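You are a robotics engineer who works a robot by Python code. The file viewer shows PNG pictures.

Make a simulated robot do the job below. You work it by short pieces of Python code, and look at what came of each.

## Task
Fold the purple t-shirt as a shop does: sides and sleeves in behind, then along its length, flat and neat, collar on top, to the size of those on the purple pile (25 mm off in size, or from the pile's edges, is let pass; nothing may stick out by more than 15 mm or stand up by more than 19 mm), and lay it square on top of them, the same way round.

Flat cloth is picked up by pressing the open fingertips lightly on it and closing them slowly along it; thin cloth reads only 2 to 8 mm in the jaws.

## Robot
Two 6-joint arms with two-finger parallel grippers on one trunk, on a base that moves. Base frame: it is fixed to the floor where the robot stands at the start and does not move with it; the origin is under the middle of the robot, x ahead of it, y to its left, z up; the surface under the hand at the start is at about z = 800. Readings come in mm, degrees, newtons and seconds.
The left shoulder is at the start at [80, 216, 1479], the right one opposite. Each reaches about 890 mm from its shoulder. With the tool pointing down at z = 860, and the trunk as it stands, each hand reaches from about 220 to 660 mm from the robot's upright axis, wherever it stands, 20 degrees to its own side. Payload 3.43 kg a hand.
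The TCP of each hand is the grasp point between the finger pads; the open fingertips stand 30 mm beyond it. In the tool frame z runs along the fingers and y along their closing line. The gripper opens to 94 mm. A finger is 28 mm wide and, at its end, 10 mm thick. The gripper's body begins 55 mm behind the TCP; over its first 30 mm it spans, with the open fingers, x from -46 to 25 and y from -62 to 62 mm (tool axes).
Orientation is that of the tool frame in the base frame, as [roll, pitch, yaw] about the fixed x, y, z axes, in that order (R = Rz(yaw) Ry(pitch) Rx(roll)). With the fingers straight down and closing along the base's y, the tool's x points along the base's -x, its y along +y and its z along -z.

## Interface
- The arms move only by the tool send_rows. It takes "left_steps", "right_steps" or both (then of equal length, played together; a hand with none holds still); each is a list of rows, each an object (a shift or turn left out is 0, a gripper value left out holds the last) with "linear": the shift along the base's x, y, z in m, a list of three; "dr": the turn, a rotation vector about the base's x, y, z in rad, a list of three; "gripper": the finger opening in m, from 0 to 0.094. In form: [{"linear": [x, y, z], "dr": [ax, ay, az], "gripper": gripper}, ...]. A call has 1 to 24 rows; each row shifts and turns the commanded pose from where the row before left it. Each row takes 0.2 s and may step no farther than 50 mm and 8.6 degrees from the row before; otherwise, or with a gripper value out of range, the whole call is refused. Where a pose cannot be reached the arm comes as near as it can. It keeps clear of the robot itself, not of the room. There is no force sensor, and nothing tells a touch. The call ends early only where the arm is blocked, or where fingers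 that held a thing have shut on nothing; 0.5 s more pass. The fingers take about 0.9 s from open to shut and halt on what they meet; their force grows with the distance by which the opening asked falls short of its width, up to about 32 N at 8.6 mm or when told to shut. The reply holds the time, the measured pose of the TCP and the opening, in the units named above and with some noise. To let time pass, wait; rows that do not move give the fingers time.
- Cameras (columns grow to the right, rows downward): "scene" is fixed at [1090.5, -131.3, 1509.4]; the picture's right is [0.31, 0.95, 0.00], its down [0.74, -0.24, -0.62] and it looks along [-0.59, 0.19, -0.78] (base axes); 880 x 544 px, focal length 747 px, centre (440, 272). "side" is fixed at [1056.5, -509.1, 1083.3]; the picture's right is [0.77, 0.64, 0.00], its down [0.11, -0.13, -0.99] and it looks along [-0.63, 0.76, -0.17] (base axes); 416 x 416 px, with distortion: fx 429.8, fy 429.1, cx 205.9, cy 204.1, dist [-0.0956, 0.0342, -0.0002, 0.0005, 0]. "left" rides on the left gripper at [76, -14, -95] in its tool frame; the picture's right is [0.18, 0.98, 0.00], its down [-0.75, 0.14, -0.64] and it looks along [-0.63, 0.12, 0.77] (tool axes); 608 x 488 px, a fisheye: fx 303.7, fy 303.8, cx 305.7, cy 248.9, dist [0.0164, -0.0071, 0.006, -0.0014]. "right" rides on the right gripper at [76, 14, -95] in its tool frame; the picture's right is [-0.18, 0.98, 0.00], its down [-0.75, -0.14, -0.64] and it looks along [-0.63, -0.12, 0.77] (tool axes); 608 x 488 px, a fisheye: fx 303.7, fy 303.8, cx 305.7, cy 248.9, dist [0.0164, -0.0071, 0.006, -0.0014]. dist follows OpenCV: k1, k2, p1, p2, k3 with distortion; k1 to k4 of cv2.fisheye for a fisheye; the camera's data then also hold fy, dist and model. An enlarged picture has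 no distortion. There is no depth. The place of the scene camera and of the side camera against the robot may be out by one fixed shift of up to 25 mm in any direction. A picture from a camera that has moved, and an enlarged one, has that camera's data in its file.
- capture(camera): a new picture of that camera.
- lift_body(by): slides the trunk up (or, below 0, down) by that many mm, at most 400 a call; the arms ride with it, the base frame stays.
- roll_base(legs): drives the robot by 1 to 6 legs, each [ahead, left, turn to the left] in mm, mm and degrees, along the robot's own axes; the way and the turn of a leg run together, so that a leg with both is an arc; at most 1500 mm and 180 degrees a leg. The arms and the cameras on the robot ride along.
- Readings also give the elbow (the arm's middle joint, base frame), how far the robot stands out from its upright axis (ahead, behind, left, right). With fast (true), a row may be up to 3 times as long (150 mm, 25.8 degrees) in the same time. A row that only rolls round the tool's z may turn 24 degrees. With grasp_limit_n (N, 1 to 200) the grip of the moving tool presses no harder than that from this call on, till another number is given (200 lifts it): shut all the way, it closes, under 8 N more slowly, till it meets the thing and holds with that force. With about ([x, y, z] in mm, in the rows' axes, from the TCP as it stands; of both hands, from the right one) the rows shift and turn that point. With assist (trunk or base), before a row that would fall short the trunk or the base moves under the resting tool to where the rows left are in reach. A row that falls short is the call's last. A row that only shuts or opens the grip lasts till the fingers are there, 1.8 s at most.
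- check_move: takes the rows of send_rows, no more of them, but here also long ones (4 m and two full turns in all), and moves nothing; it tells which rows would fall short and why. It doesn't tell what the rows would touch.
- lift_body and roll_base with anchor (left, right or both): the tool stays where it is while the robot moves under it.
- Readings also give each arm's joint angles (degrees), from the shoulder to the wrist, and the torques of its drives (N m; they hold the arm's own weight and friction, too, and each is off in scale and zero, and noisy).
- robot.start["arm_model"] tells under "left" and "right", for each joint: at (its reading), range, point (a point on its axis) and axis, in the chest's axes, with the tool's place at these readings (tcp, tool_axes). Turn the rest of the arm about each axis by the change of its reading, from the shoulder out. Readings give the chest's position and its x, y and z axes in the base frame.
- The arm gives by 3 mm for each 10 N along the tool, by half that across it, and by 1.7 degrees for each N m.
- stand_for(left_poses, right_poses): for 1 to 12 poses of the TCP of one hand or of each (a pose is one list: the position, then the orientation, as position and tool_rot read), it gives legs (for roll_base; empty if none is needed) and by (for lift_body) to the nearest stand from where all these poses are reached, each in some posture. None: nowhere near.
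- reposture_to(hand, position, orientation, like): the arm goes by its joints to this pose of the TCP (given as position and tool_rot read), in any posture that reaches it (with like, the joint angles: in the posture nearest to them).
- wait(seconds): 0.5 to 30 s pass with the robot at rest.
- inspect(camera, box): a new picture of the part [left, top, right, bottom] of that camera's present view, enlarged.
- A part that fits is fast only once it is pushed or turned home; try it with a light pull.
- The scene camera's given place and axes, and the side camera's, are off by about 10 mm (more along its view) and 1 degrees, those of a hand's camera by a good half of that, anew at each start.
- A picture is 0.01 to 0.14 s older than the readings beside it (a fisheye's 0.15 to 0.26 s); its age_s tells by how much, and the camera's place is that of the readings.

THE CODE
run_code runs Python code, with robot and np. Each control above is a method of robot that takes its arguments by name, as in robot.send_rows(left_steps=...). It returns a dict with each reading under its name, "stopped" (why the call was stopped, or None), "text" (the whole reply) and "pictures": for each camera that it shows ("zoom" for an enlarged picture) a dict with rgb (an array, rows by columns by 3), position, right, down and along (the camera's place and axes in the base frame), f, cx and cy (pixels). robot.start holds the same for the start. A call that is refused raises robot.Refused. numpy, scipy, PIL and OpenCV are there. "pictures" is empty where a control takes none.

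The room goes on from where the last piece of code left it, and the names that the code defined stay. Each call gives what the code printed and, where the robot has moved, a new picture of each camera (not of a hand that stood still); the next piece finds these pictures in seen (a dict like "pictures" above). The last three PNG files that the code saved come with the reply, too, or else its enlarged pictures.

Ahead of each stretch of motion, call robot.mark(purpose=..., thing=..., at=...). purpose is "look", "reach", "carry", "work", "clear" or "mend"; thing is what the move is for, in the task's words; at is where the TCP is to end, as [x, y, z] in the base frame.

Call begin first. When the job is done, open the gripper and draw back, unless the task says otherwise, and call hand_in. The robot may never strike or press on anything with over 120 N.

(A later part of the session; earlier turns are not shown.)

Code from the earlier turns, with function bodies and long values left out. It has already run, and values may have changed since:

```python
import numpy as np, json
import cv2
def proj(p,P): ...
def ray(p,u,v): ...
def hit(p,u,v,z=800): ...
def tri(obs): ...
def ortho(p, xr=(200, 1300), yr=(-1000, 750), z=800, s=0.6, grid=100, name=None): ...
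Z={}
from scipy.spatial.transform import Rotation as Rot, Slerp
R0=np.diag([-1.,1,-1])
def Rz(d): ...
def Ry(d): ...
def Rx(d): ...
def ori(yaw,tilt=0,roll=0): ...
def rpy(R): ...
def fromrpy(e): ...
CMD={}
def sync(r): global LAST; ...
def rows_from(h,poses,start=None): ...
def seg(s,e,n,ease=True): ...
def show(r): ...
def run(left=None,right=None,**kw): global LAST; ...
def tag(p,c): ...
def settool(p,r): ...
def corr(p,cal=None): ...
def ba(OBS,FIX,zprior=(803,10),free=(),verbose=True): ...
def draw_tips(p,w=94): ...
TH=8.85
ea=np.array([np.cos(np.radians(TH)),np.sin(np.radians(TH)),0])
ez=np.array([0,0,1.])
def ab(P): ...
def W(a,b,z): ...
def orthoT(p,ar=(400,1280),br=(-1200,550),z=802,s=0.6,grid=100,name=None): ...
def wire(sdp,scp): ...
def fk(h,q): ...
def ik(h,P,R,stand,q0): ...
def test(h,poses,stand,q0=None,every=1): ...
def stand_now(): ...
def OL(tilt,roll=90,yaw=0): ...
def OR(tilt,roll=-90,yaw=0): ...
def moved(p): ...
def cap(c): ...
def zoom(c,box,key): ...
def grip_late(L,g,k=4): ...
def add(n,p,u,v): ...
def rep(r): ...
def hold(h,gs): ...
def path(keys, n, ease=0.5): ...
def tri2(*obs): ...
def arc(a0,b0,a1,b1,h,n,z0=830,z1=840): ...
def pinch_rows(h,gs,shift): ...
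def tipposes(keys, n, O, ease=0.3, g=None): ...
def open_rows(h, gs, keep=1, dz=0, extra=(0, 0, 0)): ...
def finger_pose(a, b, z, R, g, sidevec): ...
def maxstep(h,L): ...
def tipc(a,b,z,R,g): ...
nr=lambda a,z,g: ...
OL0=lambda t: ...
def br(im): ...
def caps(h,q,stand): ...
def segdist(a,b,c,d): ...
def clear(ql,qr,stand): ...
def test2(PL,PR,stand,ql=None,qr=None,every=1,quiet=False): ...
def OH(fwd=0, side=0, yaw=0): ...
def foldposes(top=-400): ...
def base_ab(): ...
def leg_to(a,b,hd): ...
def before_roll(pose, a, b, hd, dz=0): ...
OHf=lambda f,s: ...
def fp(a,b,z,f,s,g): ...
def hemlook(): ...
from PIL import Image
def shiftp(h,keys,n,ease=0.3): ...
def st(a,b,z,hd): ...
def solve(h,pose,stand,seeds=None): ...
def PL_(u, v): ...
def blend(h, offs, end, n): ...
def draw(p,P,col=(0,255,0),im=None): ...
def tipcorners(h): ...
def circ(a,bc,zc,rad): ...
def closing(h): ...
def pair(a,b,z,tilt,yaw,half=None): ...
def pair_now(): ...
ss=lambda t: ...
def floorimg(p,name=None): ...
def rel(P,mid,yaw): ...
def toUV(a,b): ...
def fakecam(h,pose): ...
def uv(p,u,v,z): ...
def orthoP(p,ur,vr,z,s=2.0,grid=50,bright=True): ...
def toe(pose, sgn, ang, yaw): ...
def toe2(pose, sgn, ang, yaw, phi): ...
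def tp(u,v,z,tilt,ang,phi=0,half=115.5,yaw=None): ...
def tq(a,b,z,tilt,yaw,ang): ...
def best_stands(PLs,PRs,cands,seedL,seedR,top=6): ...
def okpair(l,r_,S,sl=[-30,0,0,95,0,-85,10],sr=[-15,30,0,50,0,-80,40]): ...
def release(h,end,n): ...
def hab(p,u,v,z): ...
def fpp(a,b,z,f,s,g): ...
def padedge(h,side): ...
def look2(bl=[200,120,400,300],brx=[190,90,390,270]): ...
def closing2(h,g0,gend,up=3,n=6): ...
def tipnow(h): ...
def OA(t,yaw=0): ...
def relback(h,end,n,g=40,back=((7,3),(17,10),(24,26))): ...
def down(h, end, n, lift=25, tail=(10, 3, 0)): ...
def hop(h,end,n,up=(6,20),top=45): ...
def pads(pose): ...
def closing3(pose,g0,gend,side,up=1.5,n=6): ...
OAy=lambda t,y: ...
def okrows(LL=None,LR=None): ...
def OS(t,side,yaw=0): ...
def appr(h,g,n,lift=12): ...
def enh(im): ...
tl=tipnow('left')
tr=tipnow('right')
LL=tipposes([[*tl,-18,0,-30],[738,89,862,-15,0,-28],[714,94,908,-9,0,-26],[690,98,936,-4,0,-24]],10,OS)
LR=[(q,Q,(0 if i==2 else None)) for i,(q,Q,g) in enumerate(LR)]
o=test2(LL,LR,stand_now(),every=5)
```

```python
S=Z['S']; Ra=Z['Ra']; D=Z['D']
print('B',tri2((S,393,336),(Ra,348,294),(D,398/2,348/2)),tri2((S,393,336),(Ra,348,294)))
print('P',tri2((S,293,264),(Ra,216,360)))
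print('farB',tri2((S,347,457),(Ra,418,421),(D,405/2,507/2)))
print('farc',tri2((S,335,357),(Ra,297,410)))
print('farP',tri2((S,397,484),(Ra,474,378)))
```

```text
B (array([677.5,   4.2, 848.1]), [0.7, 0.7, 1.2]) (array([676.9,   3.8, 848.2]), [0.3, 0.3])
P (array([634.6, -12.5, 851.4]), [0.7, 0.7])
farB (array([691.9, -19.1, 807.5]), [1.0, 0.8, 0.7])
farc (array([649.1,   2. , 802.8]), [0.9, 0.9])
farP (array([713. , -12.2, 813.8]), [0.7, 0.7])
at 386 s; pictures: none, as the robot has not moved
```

```python
tl=tipnow('left'); tr=tipnow('right')
R1=tipposes([[*tr,0,-64,-5],[664,-28,833,0,-64,-5],[668,0,831,0,-64,-5],[668,22,831.5,0,-64,-5]],6,OS)
R2=tipposes([[668,22,831.5,0,-64,-5],[671,10,831,0,-64,-5],[675,-4,830,0,-64,-5],[682,-20,828,0,-63,-5],[697,-52,829,0,-62,-5]],10,OS)
L2=tipposes([[*tl,-4,0,-24],[714,94,907,-9,0,-26],[734,90,872,-14,0,-28],[746,88,842,-17,0,-29],[750,87,822,-18,0,-30]],10,OS)
LL=[(CMD['left'][0],CMD['left'][1],None)]*6+L2; LR=R1+R2
o=test2(LL,LR,stand_now(),every=3)
if okrows(LL,LR) and min(x[1] for x in o[0])>15:
    r=run(LL,LR); rep(r)
    S=zoom('scene',[460,190,700,370],'S'); Image.fromarray(br(S['rgb'])).save('a.png')
    pd=zoom('side',[200,200,340,340],'D'); Image.fromarray(cv2.resize(br(pd['rgb']),(832,832),interpolation=cv2.INTER_CUBIC)).save('c.png')
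    pr=zoom('right',[140,10,410,280],'Ra'); Image.fromarray(br(pr['rgb'])).save('b.png')
```

```text
[692.  97. 966.] [659. -71. 854.] err 0.0 0.0 [ -24.   14.   96.    0. -114.  -90.] [ 15.   4.  68.  62. -91.  69.] clear (140, 115, 46)
[692.  97. 966.] [666. -25. 844.] err 0.0 0.0 [ -24.   14.   96.    0. -114.  -90.] [  7.   4.  65.  65. -83.  70.] clear (110, 115, 36)
[701.  96. 957.] [666.  -8. 845.] err 0.0 0.0 [ -24.   16.   91.   -0. -113.  -91.] [  5.   4.  66.  66. -81.  71.] clear (93, 121, 36)
[731.  89. 917.] [671. -24. 844.] err 0.0 0.0 [ -23.   24.   71.   -1. -107.  -94.] [  7.   5.  64.  65. -83.  70.] clear (84, 129, 36)
[753.  84. 873.] [679. -45. 842.] err 0.0 0.0 [-23.  34.  46.  -2. -97. -96.] [ 10.   7.  62.  63. -85.  69.] clear (90, 140, 35)
[758.  82. 851.] [695. -78. 843.] err 0.0 0.0 [-23.  41.  29.  -2. -88. -96.] [ 14.  11.  58.  61. -88.  67.] clear (113, 161, 38)
left (np.float64(19.3), np.float64(2.6))
right (np.float64(16.5), np.float64(0.6))
every row is in reach
left [757.3  80.6 850.8] cmd [758.   82.4 850.5] w 3.0 tq [-1.19, 23.34, 1.07, 8.54, -0.19, -0.45, 0.12]
right [694.9 -80.9 843.2] cmd [694.7 -78.4 843.1] w 0.0 tq [-0.79, 11.26, -1.15, 5.78, 1.08, -0.36, 0.13]
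stopped None t 389.4 chest [ 227.    53.2 1439.7]
at 389 s; pictures: scene, right, left, side, a.png, c.png, b.png
```

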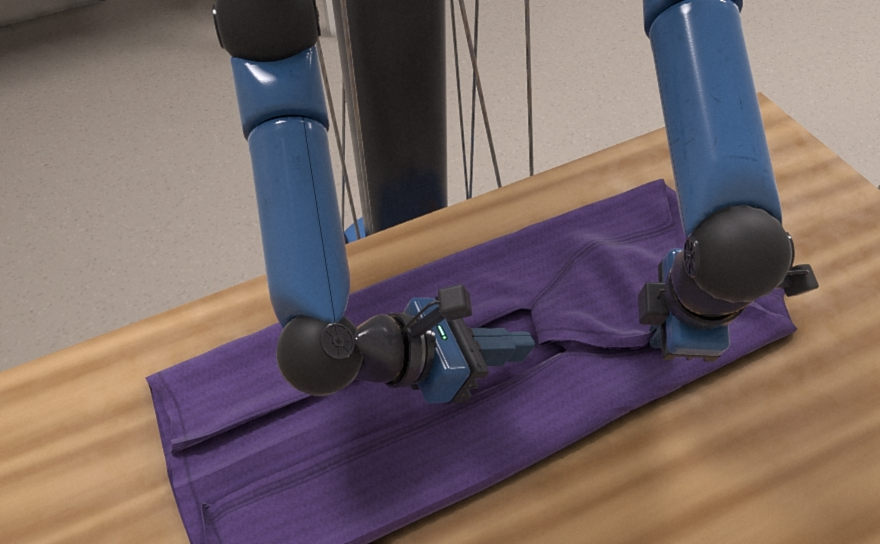

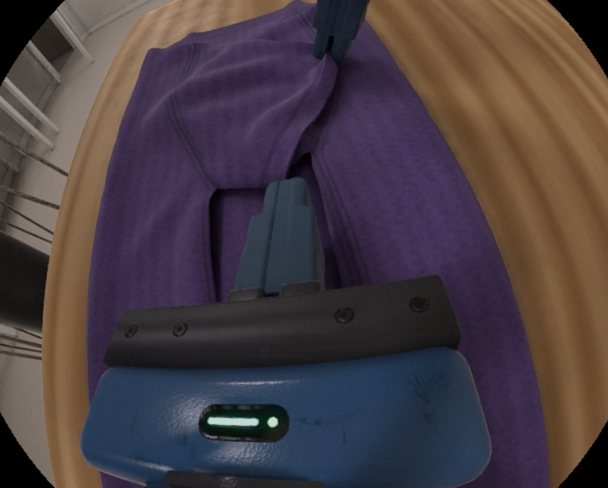

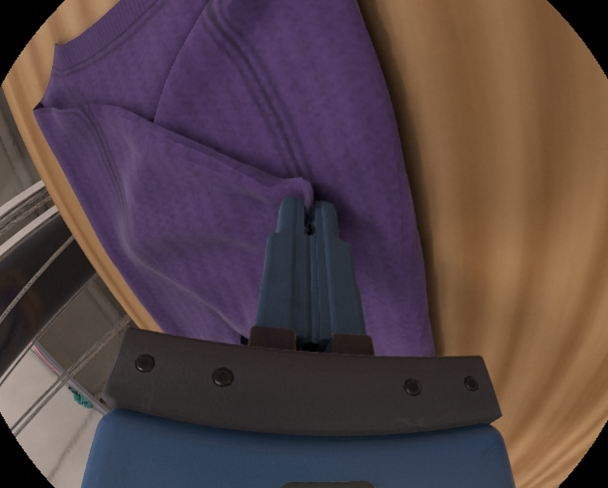

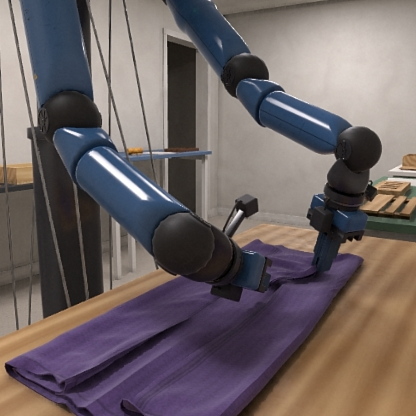

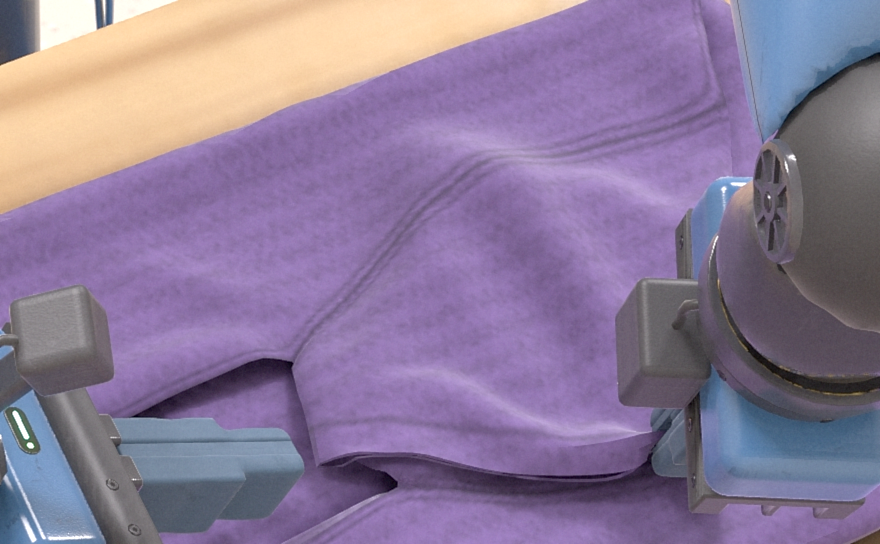

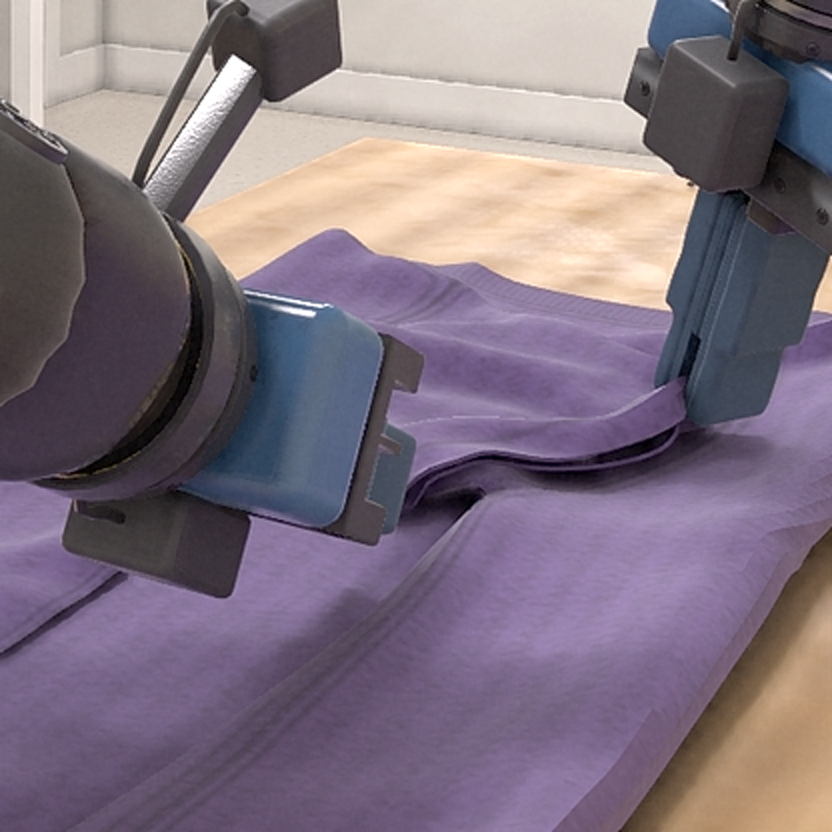

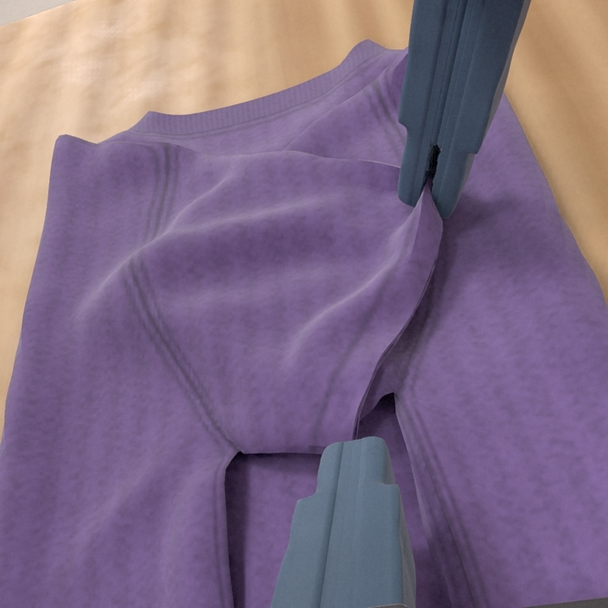

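```python
S=Z['S']; Ra=Z['Ra']; bump=tri2((S,490,160),(Ra,133,258)); print('bump',bump)
tl=tipnow('left'); tr=tipnow('right')
LL=[(CMD['left'][0],CMD['left'][1],14),tipc(754,85,822,OS(-17,0,-30),24),tipc(763,80,822,OS(-14,0,-30),None),tipc(774,74,825,OS(-10,0,-30),None),tipc(778,72,840,OS(-7,0,-29),None)]
L2=tipposes([[778,72,840,-7,0,-29],[760,78,868,-5,0,-24],[680,90,880,-2,0,-10],[600,94,862,0,0,0]],8,OS)
LL+=[(q,Q,(0 if i==2 else None)) for i,(q,Q,g) in enumerate(L2)]
LR=tipposes([[*tr,0,-62,-5],[705,-80,860,0,-52,-5],[725,-115,905,0,-28,-5],[745,-130,930,4,0,-5]],13,OS)
o=test2(LL,LR,stand_now(),every=3)
if okrows(LL,LR) and min(x[1] for x in o[0])>15:
    robot.mark(purpose='clear',thing='near sleeve of the purple t-shirt',at=[float(x) for x in LL[-1][0]])
    r=run(LL,LR); rep(r)
    ps=cap('scene'); orthoT(ps,(440,900),(-460,330),806,1.5,50,'a.png')
    pd=zoom('side',[200,200,370,370],'D'); Image.fromarray(cv2.resize(br(pd['rgb']),(832,832),interpolation=cv2.INTER_CUBIC)).save('c.png')
```

```text
bump (array([607.9,  94.4, 823.8]), [0.3, 0.3])
[758.  82. 851.] [695. -83. 848.] err 0.0 0.0 [-23.  41.  29.  -2. -88. -96.] [ 15.  10.  60.  60. -89.  68.] clear (115, 160, 44)
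[779.  71. 855.] [ 701. -100.  872.] err 0.0 0.0 [-23.  37.  38.  -1. -85. -97.] [ 15.   8.  71.  53. -92.  76.] clear (121, 151, 77)
[772.  74. 891.] [ 715. -122.  913.] err 0.0 0.0 [-23.  29.  59.  -0. -94. -94.] [ 12.   8.  87.  38. -98.  87.] clear (127, 147, 130)
[687.  89. 910.] [ 732. -132.  945.] err 0.0 0.0 [ -25.   12.   89.    1. -103.  -76.] [   4.   11.   95.   18. -104.   96.] clear (102, 107, 152)
[600.  94. 892.] [ 743. -130.  960.] err 0.0 0.0 [ -31.   -2.  103.    0. -100.  -59.] [  -5.   12.   97.   -1. -106.   99.] clear (124, 88, 136)
left (np.float64(41.5), np.float64(6.8))
right (np.float64(18.4), np.float64(7.2))
every row is in reach
left [600.1  91.7 892.2] cmd [600.  94. 892.] w 0.0 tq [-1.58, 10.35, 1.26, 9.78, -0.09, 0.0, 0.12]
right [ 743.2 -130.7  960.2] cmd [ 742.9 -129.8  959.9] w 0.0 tq [0.03, 12.57, -1.18, 6.26, 0.16, 0.12, 0.04]
stopped None t 393.1 chest [ 227.1   53.2 1439.6]
at 393 s; pictures: scene, right, left, side, a.png, c.png
```

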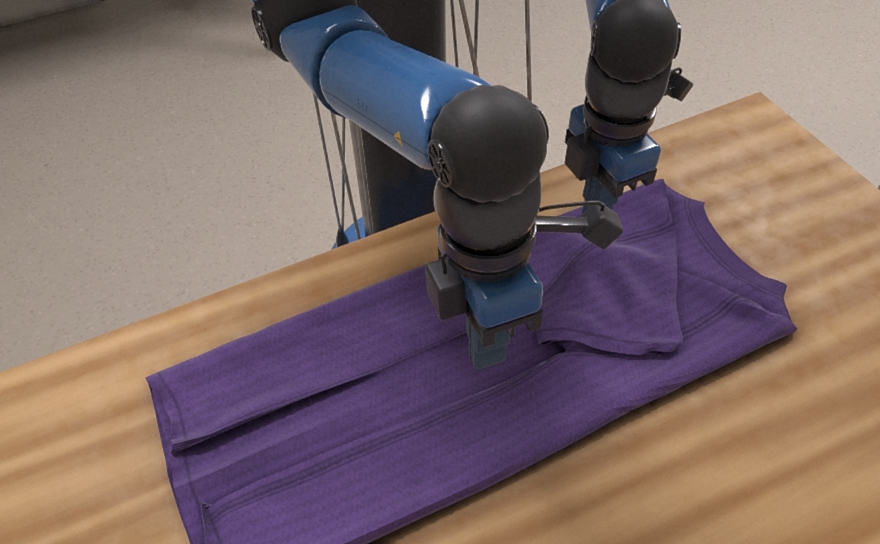

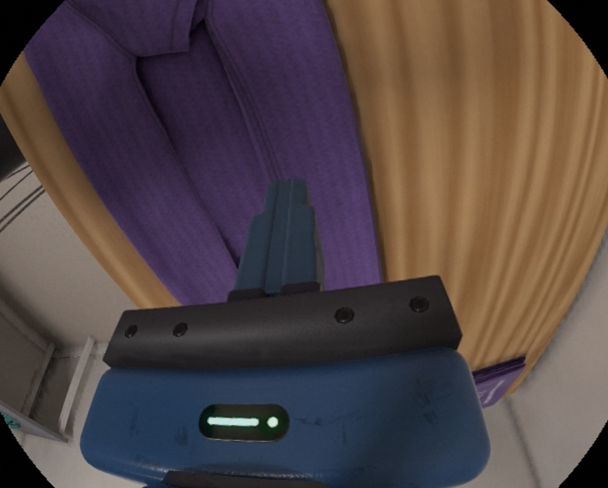

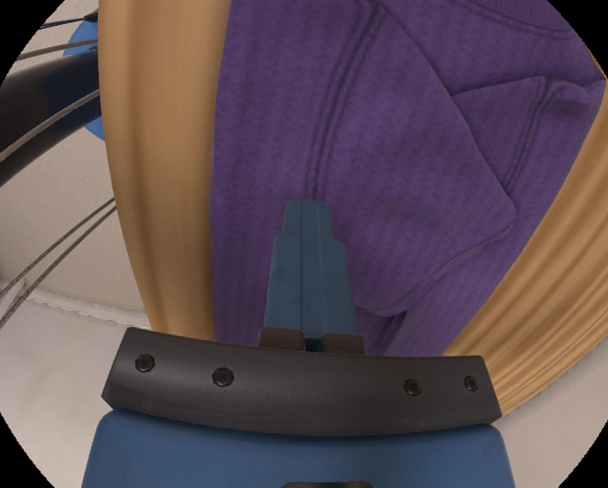

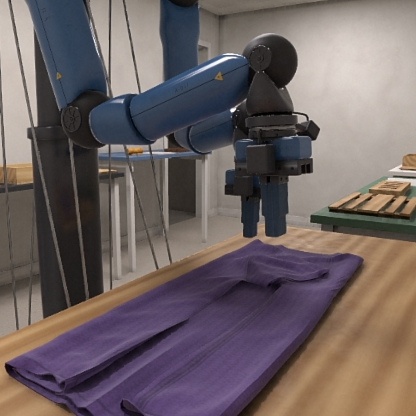

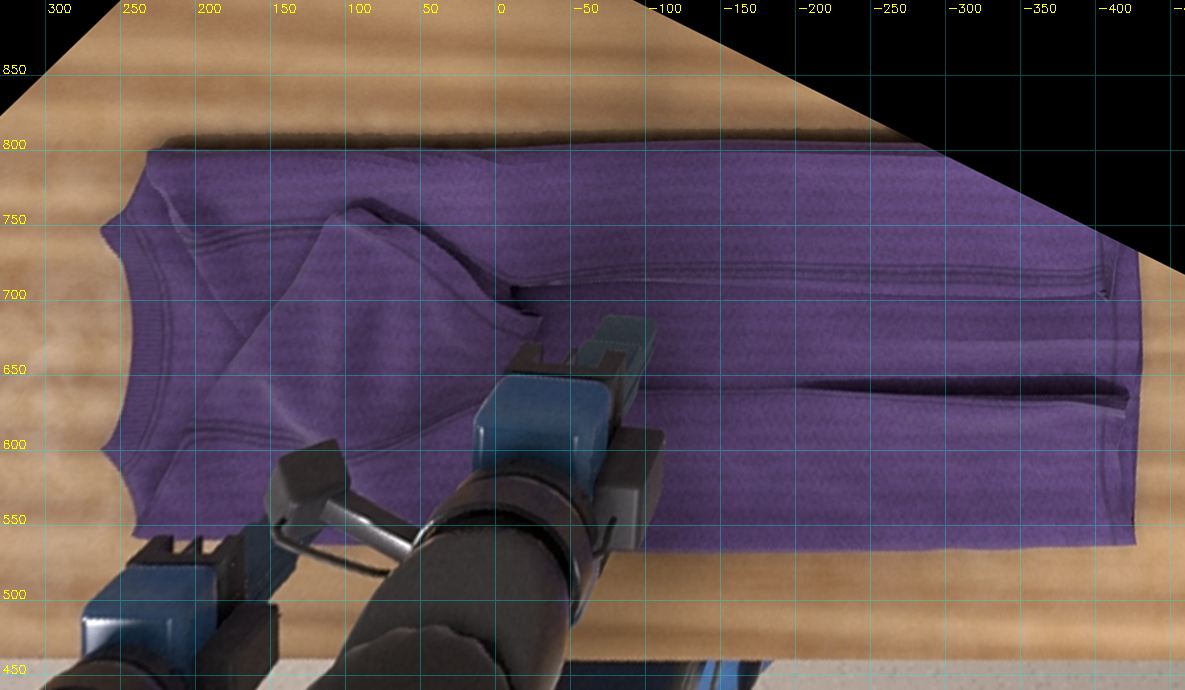

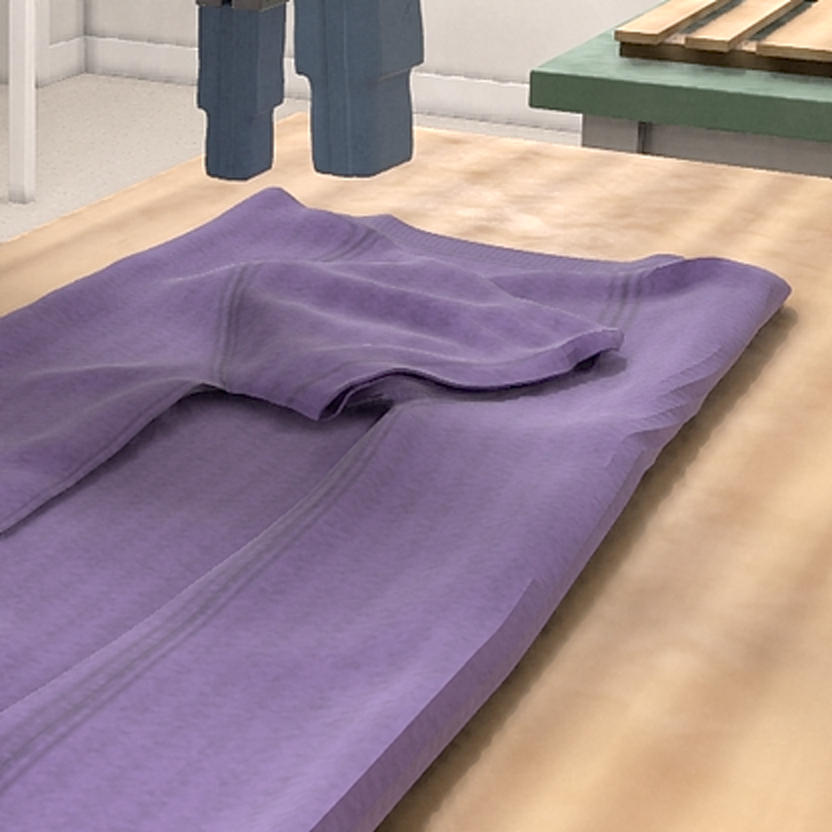

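```python
def OF(t,s,roll,yaw=0): return Rz(TH+yaw)@Rx(-s)@Ry(-t)@R0@Rz(roll)   # t: points +a, s: points -b; roll 90: camera toward +b
# tool z points down, so a positive tool roll is clockwise seen from above
def foldposes(near):
    S=[(0,806,0,0),(15,835,12,25),(50,858,15,60),(90,864,15,95),(140,864,15,135),(220,862,15,180)]
    if near: return [tipc(563,222-d,z,OF(t,0,-90+r_),0) for d,z,t,r_ in S]+[tipc(563,0,826,OF(28,-20,90),0)]
    return [tipc(782,216-d,z,OF(-t*0.6,0,90-r_),0) for d,z,t,r_ in S]+[tipc(782,0,826,OF(-15,-20,-90),0)]
N=foldposes(True); F=foldposes(False)
print(ab(N[3][1][:,0]).round(2),ab(F[3][1][:,0]).round(2))
print('left near')
o=best_stands(N,F,[(a,b,z,hd) for a,hd in((250,0),(250,15),(245,30)) for b in(-40,40,120,200) for z in(1380,1440)],[-20,0,0,100,0,-95,100],[-30,20,0,70,0,-85,120],top=5)
print('left far')
o=best_stands(F,N,[(a,b,z,hd) for a,hd in((250,0),(250,-15),(245,-30)) for b in(80,160,240,300) for z in(1380,1440)],[-20,20,0,70,0,-85,-80],[-30,0,0,100,0,-95,-60],top=5)
```

```text
[-0.96  0.09 -0.26] [-0.98 -0.09  0.16]
left near
(np.int64(-34), (250, 120, 1380, 0), [-46, 1, 61], [-73.0, 11.0, 84.0, -33.0, -103.0, -27.0], [-2.0, 27.0, 64.0, 21.0, -105.0, -88.0])
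(np.int64(-34), (250, 120, 1440, 0), [-41, 1, 61], [-73.0, 12.0, 71.0, -33.0, -93.0, -21.0], [-2.0, 30.0, 48.0, 20.0, -93.0, -92.0])
(np.int64(-45), (245, -40, 1380, 30), [6, -10, 61], [-76.0, -0.0, 97.0, -33.0, -90.0, -51.0], [15.0, 13.0, 85.0, 24.0, -107.0, -73.0])
(np.int64(-45), (245, -40, 1440, 30), [28, -10, 61], [-76.0, 1.0, 86.0, -34.0, -81.0, -45.0], [15.0, 13.0, 73.0, 23.0, -96.0, -78.0])
(np.int64(-46), (250, 40, 1440, 15), [-6, -11, 61], [-77.0, 5.0, 80.0, -34.0, -89.0, -31.0], [6.0, 19.0, 65.0, 22.0, -96.0, -84.0])
left far
(np.int64(-68), (250, 80, 1380, -15), [-83, 9, 61], [-22.0, 42.0, 37.0, -6.0, -103.0, 129.0], [-38.0, -25.0, 119.0, 6.0, -60.0, 117.0])
(np.int64(-71), (245, 80, 1440, -30), [-86, -19, 61], [-6.0, 31.0, 45.0, -7.0, -100.0, 129.0], [-47.0, -15.0, 101.0, 11.0, -54.0, 108.0])
at 393 s; pictures: none, as the robot has not moved
```

```python
def foldposes(near,tn,tf,send=-15,span=200):
    S=[(0,806,0,0),(0.2,850,1,60),(0.45,864,1,100),(1,862,1,180)]
    if near: return [tipc(563,222-d*span,z,OF(t*tn,0,-90+r_),0) for d,z,t,r_ in S]
    return [tipc(782,216-d*span,z,OF(-t*tf,0,90-r_),0) for d,z,t,r_ in S]
import itertools,time
t0=time.time()
for tn,tf in((0,0),(10,5)):
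    N=foldposes(True,tn,tf); F=foldposes(False,tn,tf); print(tn,tf)
    o=best_stands(N,F,[(a,b,z,hd) for a,hd in((210,15),(245,15),(210,30),(245,30),(210,45),(245,45)) for b in(-220,-140,-60,20,100) for z in(1420,)],[-40,0,0,100,-10,-95,100],[-10,20,0,70,0,-85,120],top=5)
print(time.time()-t0)
```

```text
0 0
(np.int64(23), (245, -140, 1420, 45), [31, 58, 80], [-51.0, 10.0, 92.0, 0.0, -102.0, -84.0], [7.0, 9.0, 92.0, -0.0, -102.0, -52.0])
(np.int64(22), (245, -60, 1420, 30), [13, 57, 80], [-52.0, 5.0, 98.0, 0.0, -103.0, -68.0], [-2.0, 11.0, 90.0, -0.0, -101.0, -58.0])
(np.int64(4), (245, 20, 1420, 15), [-11, 56, 80], [-52.0, 3.0, 100.0, 0.0, -103.0, -53.0], [-9.0, 14.0, 86.0, 0.0, -100.0, -66.0])
(np.int64(1), (210, -60, 1420, 45), [-7, 36, 80], [-61.0, 18.0, 80.0, 0.0, -98.0, -74.0], [20.0, 7.0, 95.0, -0.0, -102.0, -65.0])
(np.int64(-2), (245, -60, 1420, 45), [1, 33, 80], [-62.0, 12.0, 88.0, 0.0, -101.0, -73.0], [17.0, 3.0, 101.0, -0.0, -103.0, -62.0])
10 5
(np.int64(22), (245, -140, 1420, 45), [62, 57, 80], [-52.0, 3.0, 99.0, -1.0, -93.0, -83.0], [9.0, 12.0, 89.0, 3.0, -105.0, -53.0])
(np.int64(16), (245, -60, 1420, 30), [39, 51, 80], [-55.0, -1.0, 104.0, -4.0, -94.0, -66.0], [-0.0, 14.0, 86.0, 3.0, -104.0, -59.0])
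(np.int64(12), (245, 20, 1420, 15), [9, 47, 80], [-57.0, -2.0, 105.0, -7.0, -96.0, -50.0], [-8.0, 17.0, 81.0, 2.0, -103.0, -66.0])
(np.int64(-3), (210, -60, 1420, 45), [14, 32, 80], [-62.0, 11.0, 89.0, -3.0, -91.0, -73.0], [21.0, 10.0, 91.0, 2.0, -106.0, -65.0])
(np.int64(-4), (210, 20, 1420, 30), [-10, 31, 80], [-63.0, 10.0, 91.0, -5.0, -93.0, -58.0], [11.0, 13.0, 87.0, 2.0, -105.0, -71.0])
2.5982234477996826
at 393 s; pictures: none, as the robot has not moved
```

```python
ST=(238,-135,45)
hN=tipc(556,222,880,OF(0,0,-90),34); hF=tipc(788,216,880,OF(0,0,90),34)
eN=before_roll(hN,*ST); eF=before_roll(hF,*ST); print(ab(eN[0]),ab(eF[0]))
LL=[tipc(603,93,z,OF(0,0,90),None) for z in(845,826,816,812.5,812.5,818,840)]
if okrows(LL):
    robot.mark(purpose='work',thing='bump in the sleeves of the purple t-shirt',at=[float(x) for x in LL[3][0]])
    r=run(LL); rep(r)
    pd=zoom('side',[200,200,370,370],'D'); Image.fromarray(cv2.resize(br(pd['rgb']),(832,832),interpolation=cv2.INTER_CUBIC)).save('c.png')
```

```text
[704.50630602  82.45081829 910.        ] [863.87130553 -86.25838991 910.        ]
left (np.float64(22.0), np.float64(0.0))
every row is in reach
left [602.7  91.9 870.3] cmd [603.  93. 870.] w 0.0 tq [-1.28, 10.73, 0.48, 9.45, -0.04, -0.05, 0.13]
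right [ 743.  -130.9  959.9] cmd [ 742.9 -129.8  959.9] w 0.0 tq [-0.48, 13.09, -1.25, 6.58, 0.14, 0.05, 0.08]
stopped None t 395.1 chest [ 227.1   53.2 1439.6]
at 395 s; pictures: scene, left, side, c.png
```

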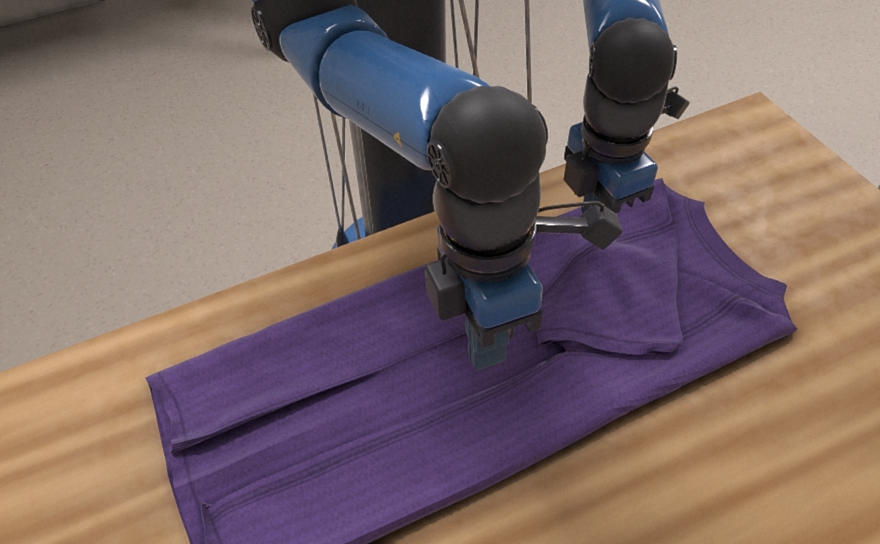

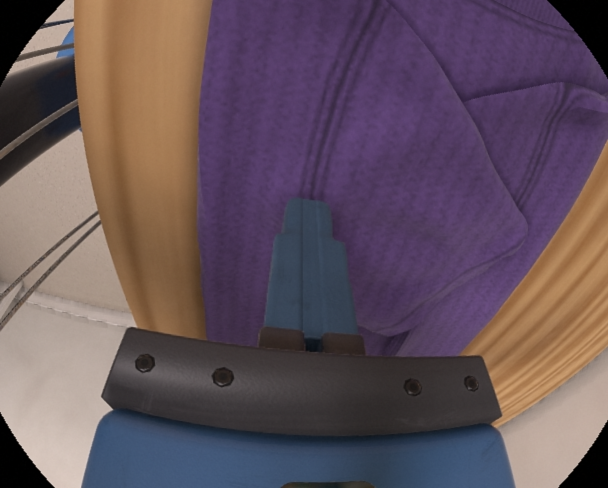

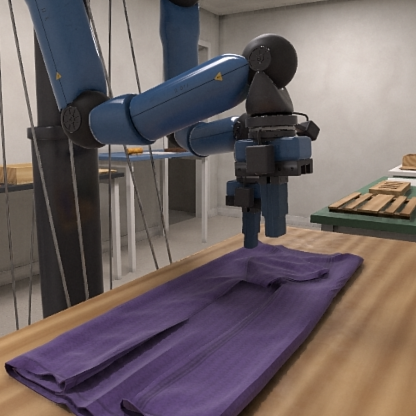

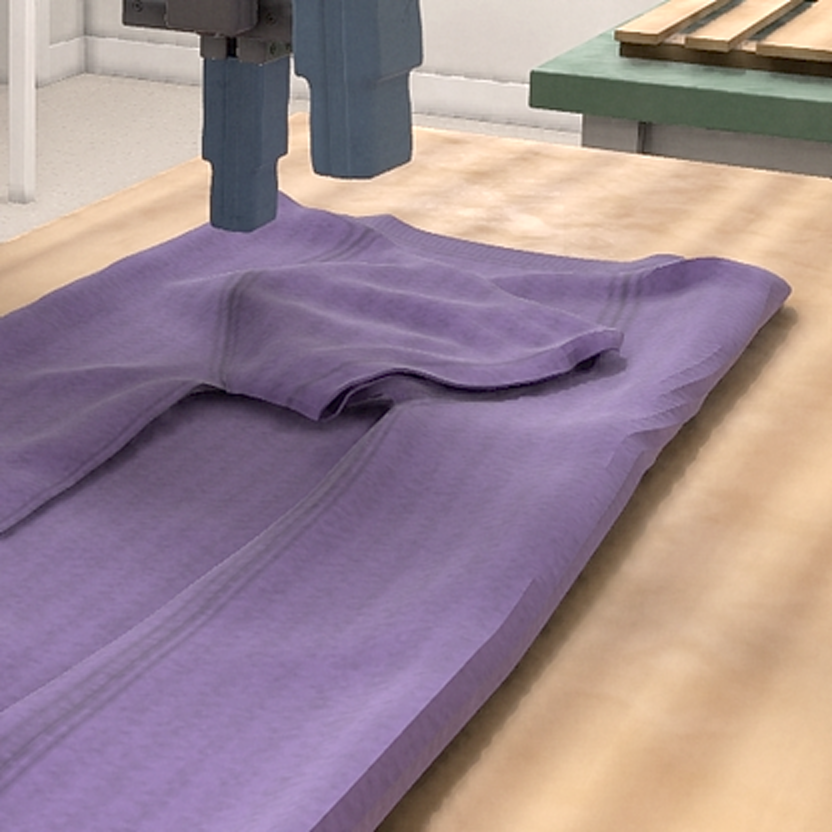

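```python
def glide(h,end,n,bow=0,gi=2):
    p,R,g=CMD[h]; rv=Rot.from_matrix(end[1]@R.T).as_rotvec(); out=[]
    for i in range(1,n+1):
        t=i/n; e=0.5*t+0.5*(3*t*t-2*t**3); er=0.85*t+0.15*(3*t*t-2*t**3)
        out.append((p+(end[0]-p)*e+ez*bow*np.sin(np.pi*t),Rot.from_rotvec(rv*er).as_matrix()@R,end[2] if i==gi else None))
    return out
eN2=(eN[0]+ez*20,eN[1],34); eF2=(eF[0]+ez*20,eF[1],34)
LL=glide('left',eN2,18,20,6); LR=glide('right',eF2,18,0,6)
o=test2(LL,LR,stand_now(),every=4); print(leg_to(*ST))
if okrows(LL,LR) and min(x[1] for x in o[0])>15:
    robot.mark(purpose='reach',thing='shoulders of the purple t-shirt',at=[float(x) for x in hN[0]])
    r=run(LL,LR); rep(r)
    if not r['stopped']:
        r=robot.roll_base(legs=[leg_to(*ST)]); sync(r); rep(r); print(base_ab())
        look2([200,60,420,280],[180,60,400,280])
```

```text
[606.  93. 875.] [ 747. -128.  959.] err 0.0 0.0 [-30.  -2.  99.   0. -97. -53.] [  -5.   13.   96.   -1. -105.  102.] clear (121, 88, 119)
[627.  91. 899.] [ 771. -120.  953.] err 0.0 0.0 [ -29.    2.  100.    0. -101.  -25.] [  -6.   17.   89.   -1. -103.  111.] clear (115, 89, 143)
[654.  88. 920.] [ 803. -108.  945.] err 0.0 0.0 [ -27.    6.   98.    0. -104.    5.] [  -7.   23.   79.   -1. -100.  122.] clear (102, 94, 164)
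[681.  85. 931.] [836. -96. 937.] err 0.0 0.0 [ -26.   10.   95.    0. -105.   35.] [ -7.  29.  67.  -0. -96. 132.] clear (90, 102, 175)
[701.  83. 932.] [860. -88. 931.] err 0.0 0.0 [ -25.   13.   91.    0. -104.   64.] [ -8.  35.  56.  -0. -91. 141.] clear (82, 111, 175)
[705.  82. 930.] [864. -86. 930.] err 0.0 0.0 [ -25.   14.   90.    0. -104.   70.] [ -8.  36.  54.   0. -90. 143.] clear (81, 112, 174)
[-64.5, -185.6, 45.15]
left (np.float64(8.7), np.float64(8.0))
right (np.float64(9.1), np.float64(2.4))
every row is in reach
left [704.4  80.2 930.5] cmd [704.5  82.5 930. ] w 33.8 tq [-1.6, 16.39, 1.03, 9.78, -0.09, -0.04, 0.1]
right [864.4 -87.6 929.7] cmd [863.9 -86.3 930. ] w 33.8 tq [-0.3, 20.15, -1.23, 6.24, 0.16, 0.06, 0.05]
stopped None t 399.6 chest [ 227.2   53.2 1439.6]
left [563.6 213.3 929.7] cmd [563.6 213.3 929.7] w 33.8 tq [-1.46, 16.87, 0.8, 9.28, -0.09, -0.09, 0.15]
right [796.3 200.7 929.3] cmd [796.3 200.7 929.3] w 33.8 tq [-0.23, 19.6, -1.27, 6.4, 0.14, -0.03, 0.08]
stopped None t 402.2 chest [ 235.3 -134.3 1439.6]
(np.float64(239.6867947677196), np.float64(-134.9824077944125), 43.25)
at 402 s; pictures: scene, right, left, side, b.png
```

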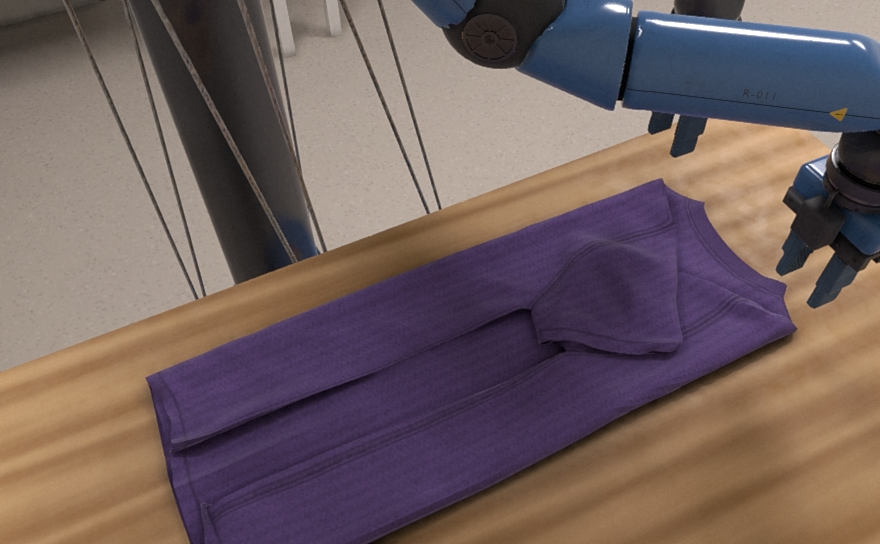

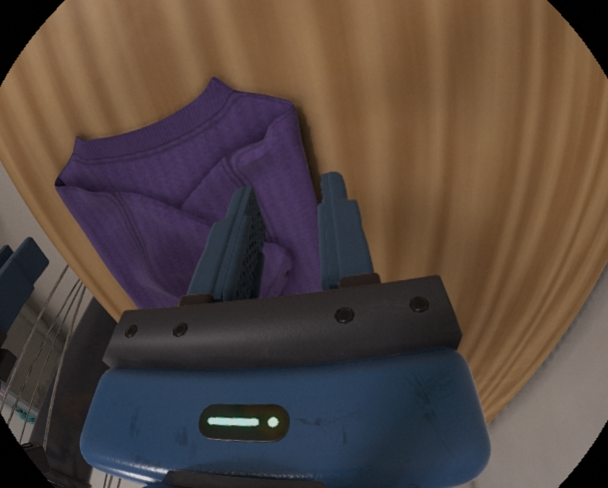

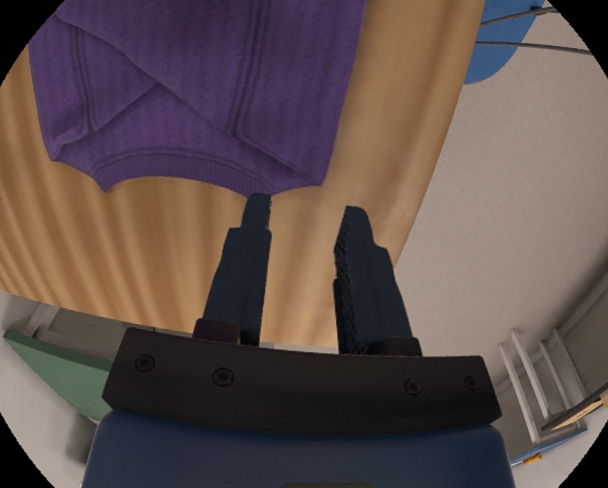

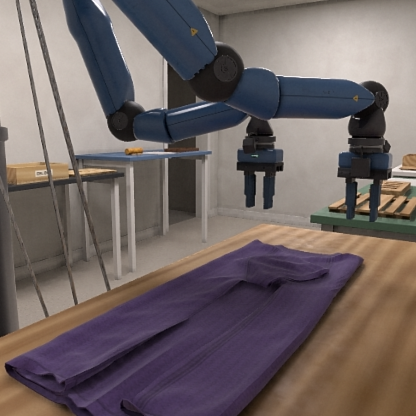

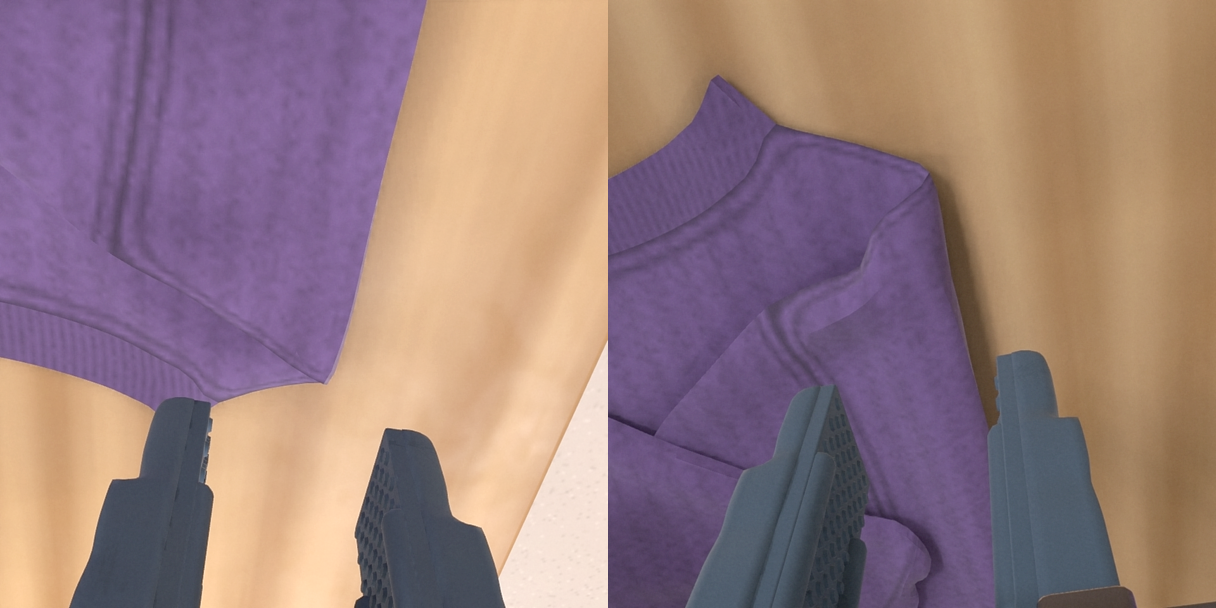

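```python
r=robot.capture(camera='left'); print([k for k in r.keys()])
if 'left_position' in r: sync(r); rep(r); print(base_ab())
pl=cap('left'); pr=cap('right')
look2([200,60,420,280],[180,60,400,280])
S=zoom('scene',[620,150,820,350],'S')
A=orthoT(pr,(700,860),(130,290),808,3,20); B=orthoT(pl,(490,650),(130,290),808,3,20)
Image.fromarray(br(np.hstack([B,A]))).save('a.png'); Image.fromarray(br(S['rgb'])).save('c.png')
```

```text
['stopped', 'text', 'taken', 'pictures']
at 402 s; pictures: b.png, a.png, c.png
```

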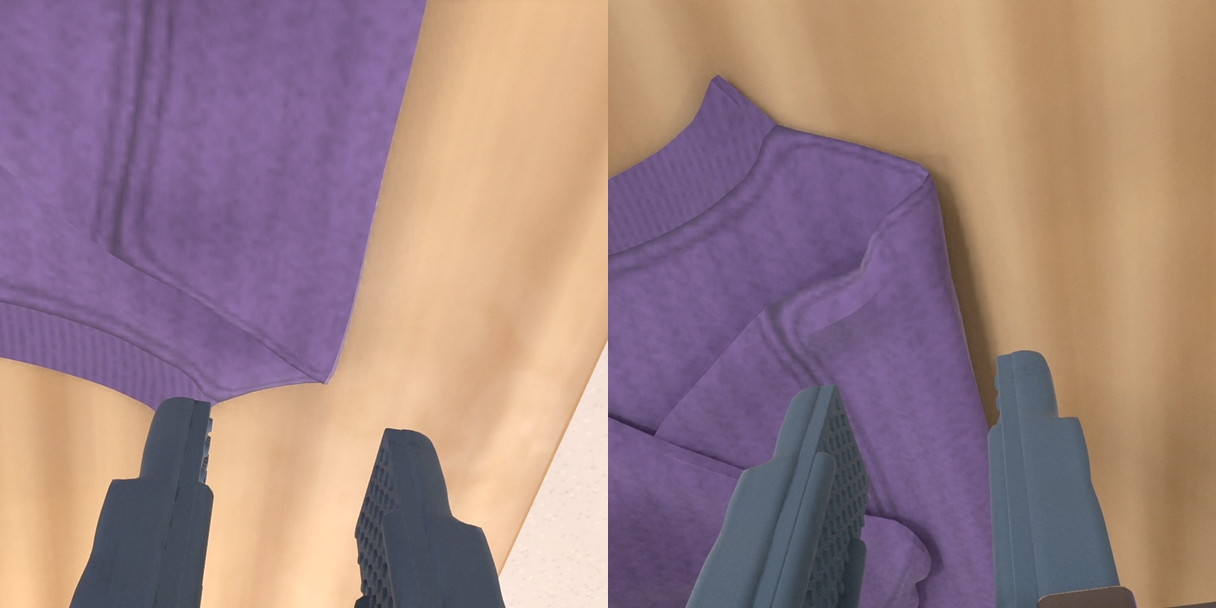

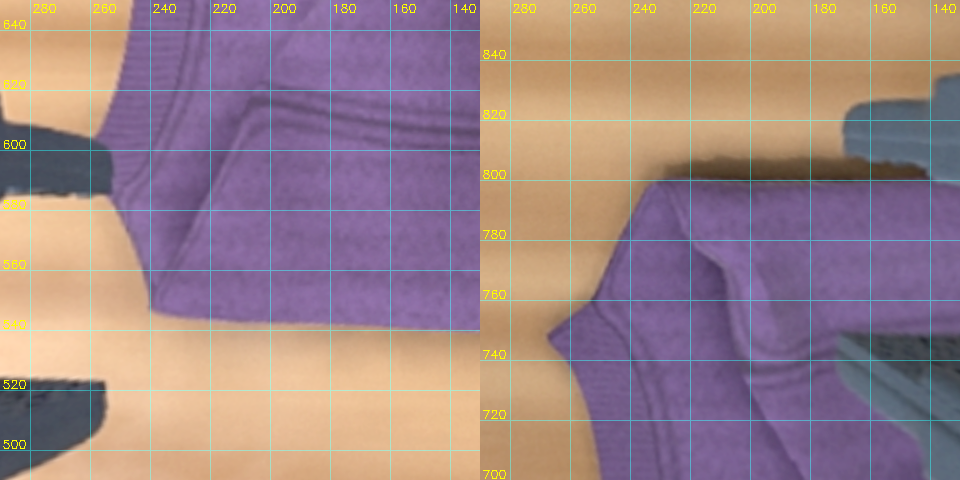

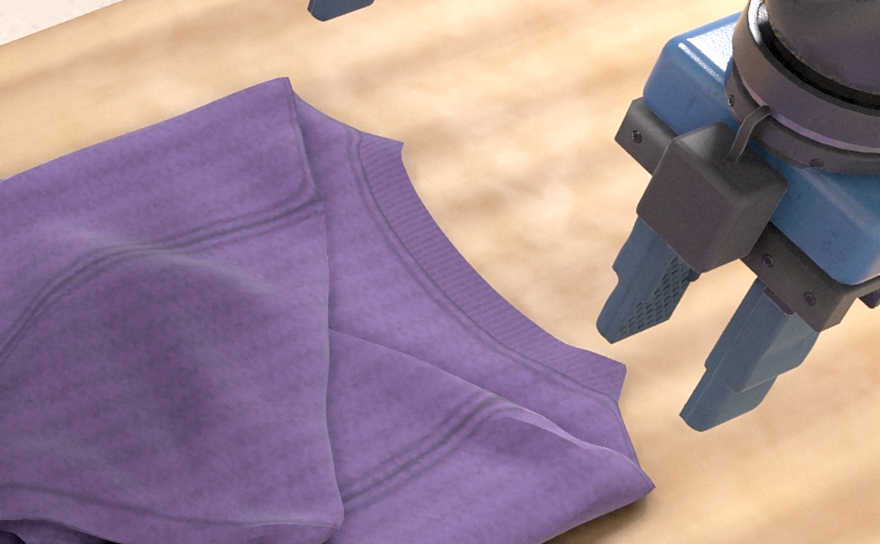

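```python
gN=finger_pose(566,223,805.6,OF(6,0,-90),34,ea); gF=finger_pose(778,211,805.6,OF(-6,0,90),34,-ea)
LL=[(q,Q,None) for q,Q,g in seg(CMD['left'],(gN[0]+ez*26,gN[1],34),4)]; LR=[(q,Q,None) for q,Q,g in seg(CMD['right'],(gF[0]+ez*26,gF[1],34),4)]
o=test2(LL+[gN],LR+[gF],stand_now(),every=4)
if okrows(LL,LR):
    r=run(LL,LR); rep(r); sync(r); print(base_ab())
    look2([200,100,420,320],[180,80,400,300])
    Image.fromarray(np.hstack([draw(Z['La'],pads(gN)),draw(Z['Ra'],pads(gF))])).save('b.png')
```

```text
[560. 215. 915.] [797. 203. 915.] err 0.0 0.0 [ -25.   12.   89.    1. -100.   70.] [ -7.  38.  48.   1. -87. 142.] clear (90, 110, 158)
[546. 223. 834.] [798. 211. 834.] err 0.0 20.4 [-22.   8.  79.   2. -82.  69.] [ -7.  49.  12.   5. -62. 138.] clear (110, 105, 73)
left (np.float64(21.6), np.float64(1.8))
right (np.float64(20.9), np.float64(1.9))
right hand would fall short: row 4 (row 4: the arm is stretched; short by 14.0 mm and 1.0 degrees; the last pose is in reach with the trunk moved by -150.0 mm; with assist the robot looks for a place from which the rows are in reach)
at 402 s; pictures: scene, side
```

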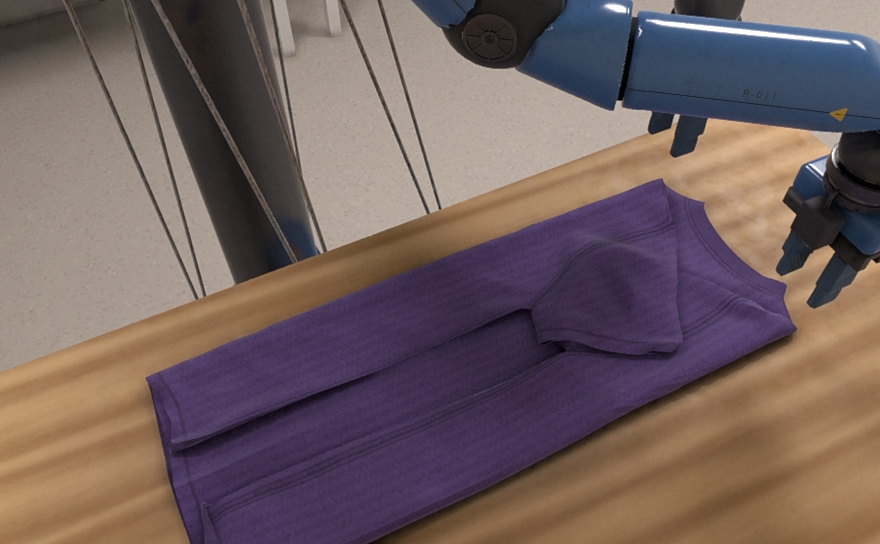

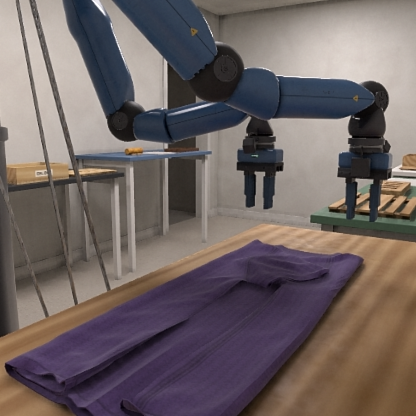

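```python
c,hd=stand_now(); S_=(c-ez*60,hd)
N=foldposes(True,10,5); F=foldposes(False,10,5)
o=test2([gN]+N[1:],[gF]+F[1:],S_)
r=robot.lift_body(by=-60); sync(r); rep(r); print(base_ab())
look2([200,100,420,320],[180,80,400,300])
Image.fromarray(np.hstack([draw(Z['La'],pads(gN)),draw(Z['Ra'],pads(gF))])).save('b.png')
```

```text
[546. 223. 834.] [798. 211. 834.] err 0.0 0.0 [-22.   8.  91.   2. -93.  69.] [ -7.  47.  27.   5. -78. 139.] clear (119, 104, 73)
[558. 182. 880.] [785. 176. 880.] err 0.0 0.0 [-28.   6. 101.   3. -97.  15.] [ -6.  33.  61.   4. -98.  79.] clear (107, 94, 120)
[558. 132. 894.] [785. 126. 894.] err 0.0 0.0 [ -35.    5.  105.    1. -100.  -18.] [  -2.   26.   75.    4. -105.   36.] clear (95, 84, 136)
[558.  22. 892.] [785.  16. 892.] err 0.0 0.0 [ -52.    5.  104.   -1. -100.  -82.] [   8.   15.   93.    3. -111.  -54.] clear (59, 58, 127)
left [564.2 212.5 870.3] cmd [564.2 212.5 870.3] w 33.8 tq [-1.17, 16.76, 0.41, 9.6, -0.05, 0.02, 0.12]
right [796.6 199.6 870. ] cmd [796.6 199.6 870. ] w 33.8 tq [-0.01, 20.06, -1.31, 6.23, 0.14, 0.06, 0.03]
stopped None t 403.5 chest [ 235.8 -136.1 1379.3]
(np.float64(239.83825921672704), np.float64(-135.309605778341), 43.25)
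at 403 s; pictures: scene, right, left, side, b.png
```

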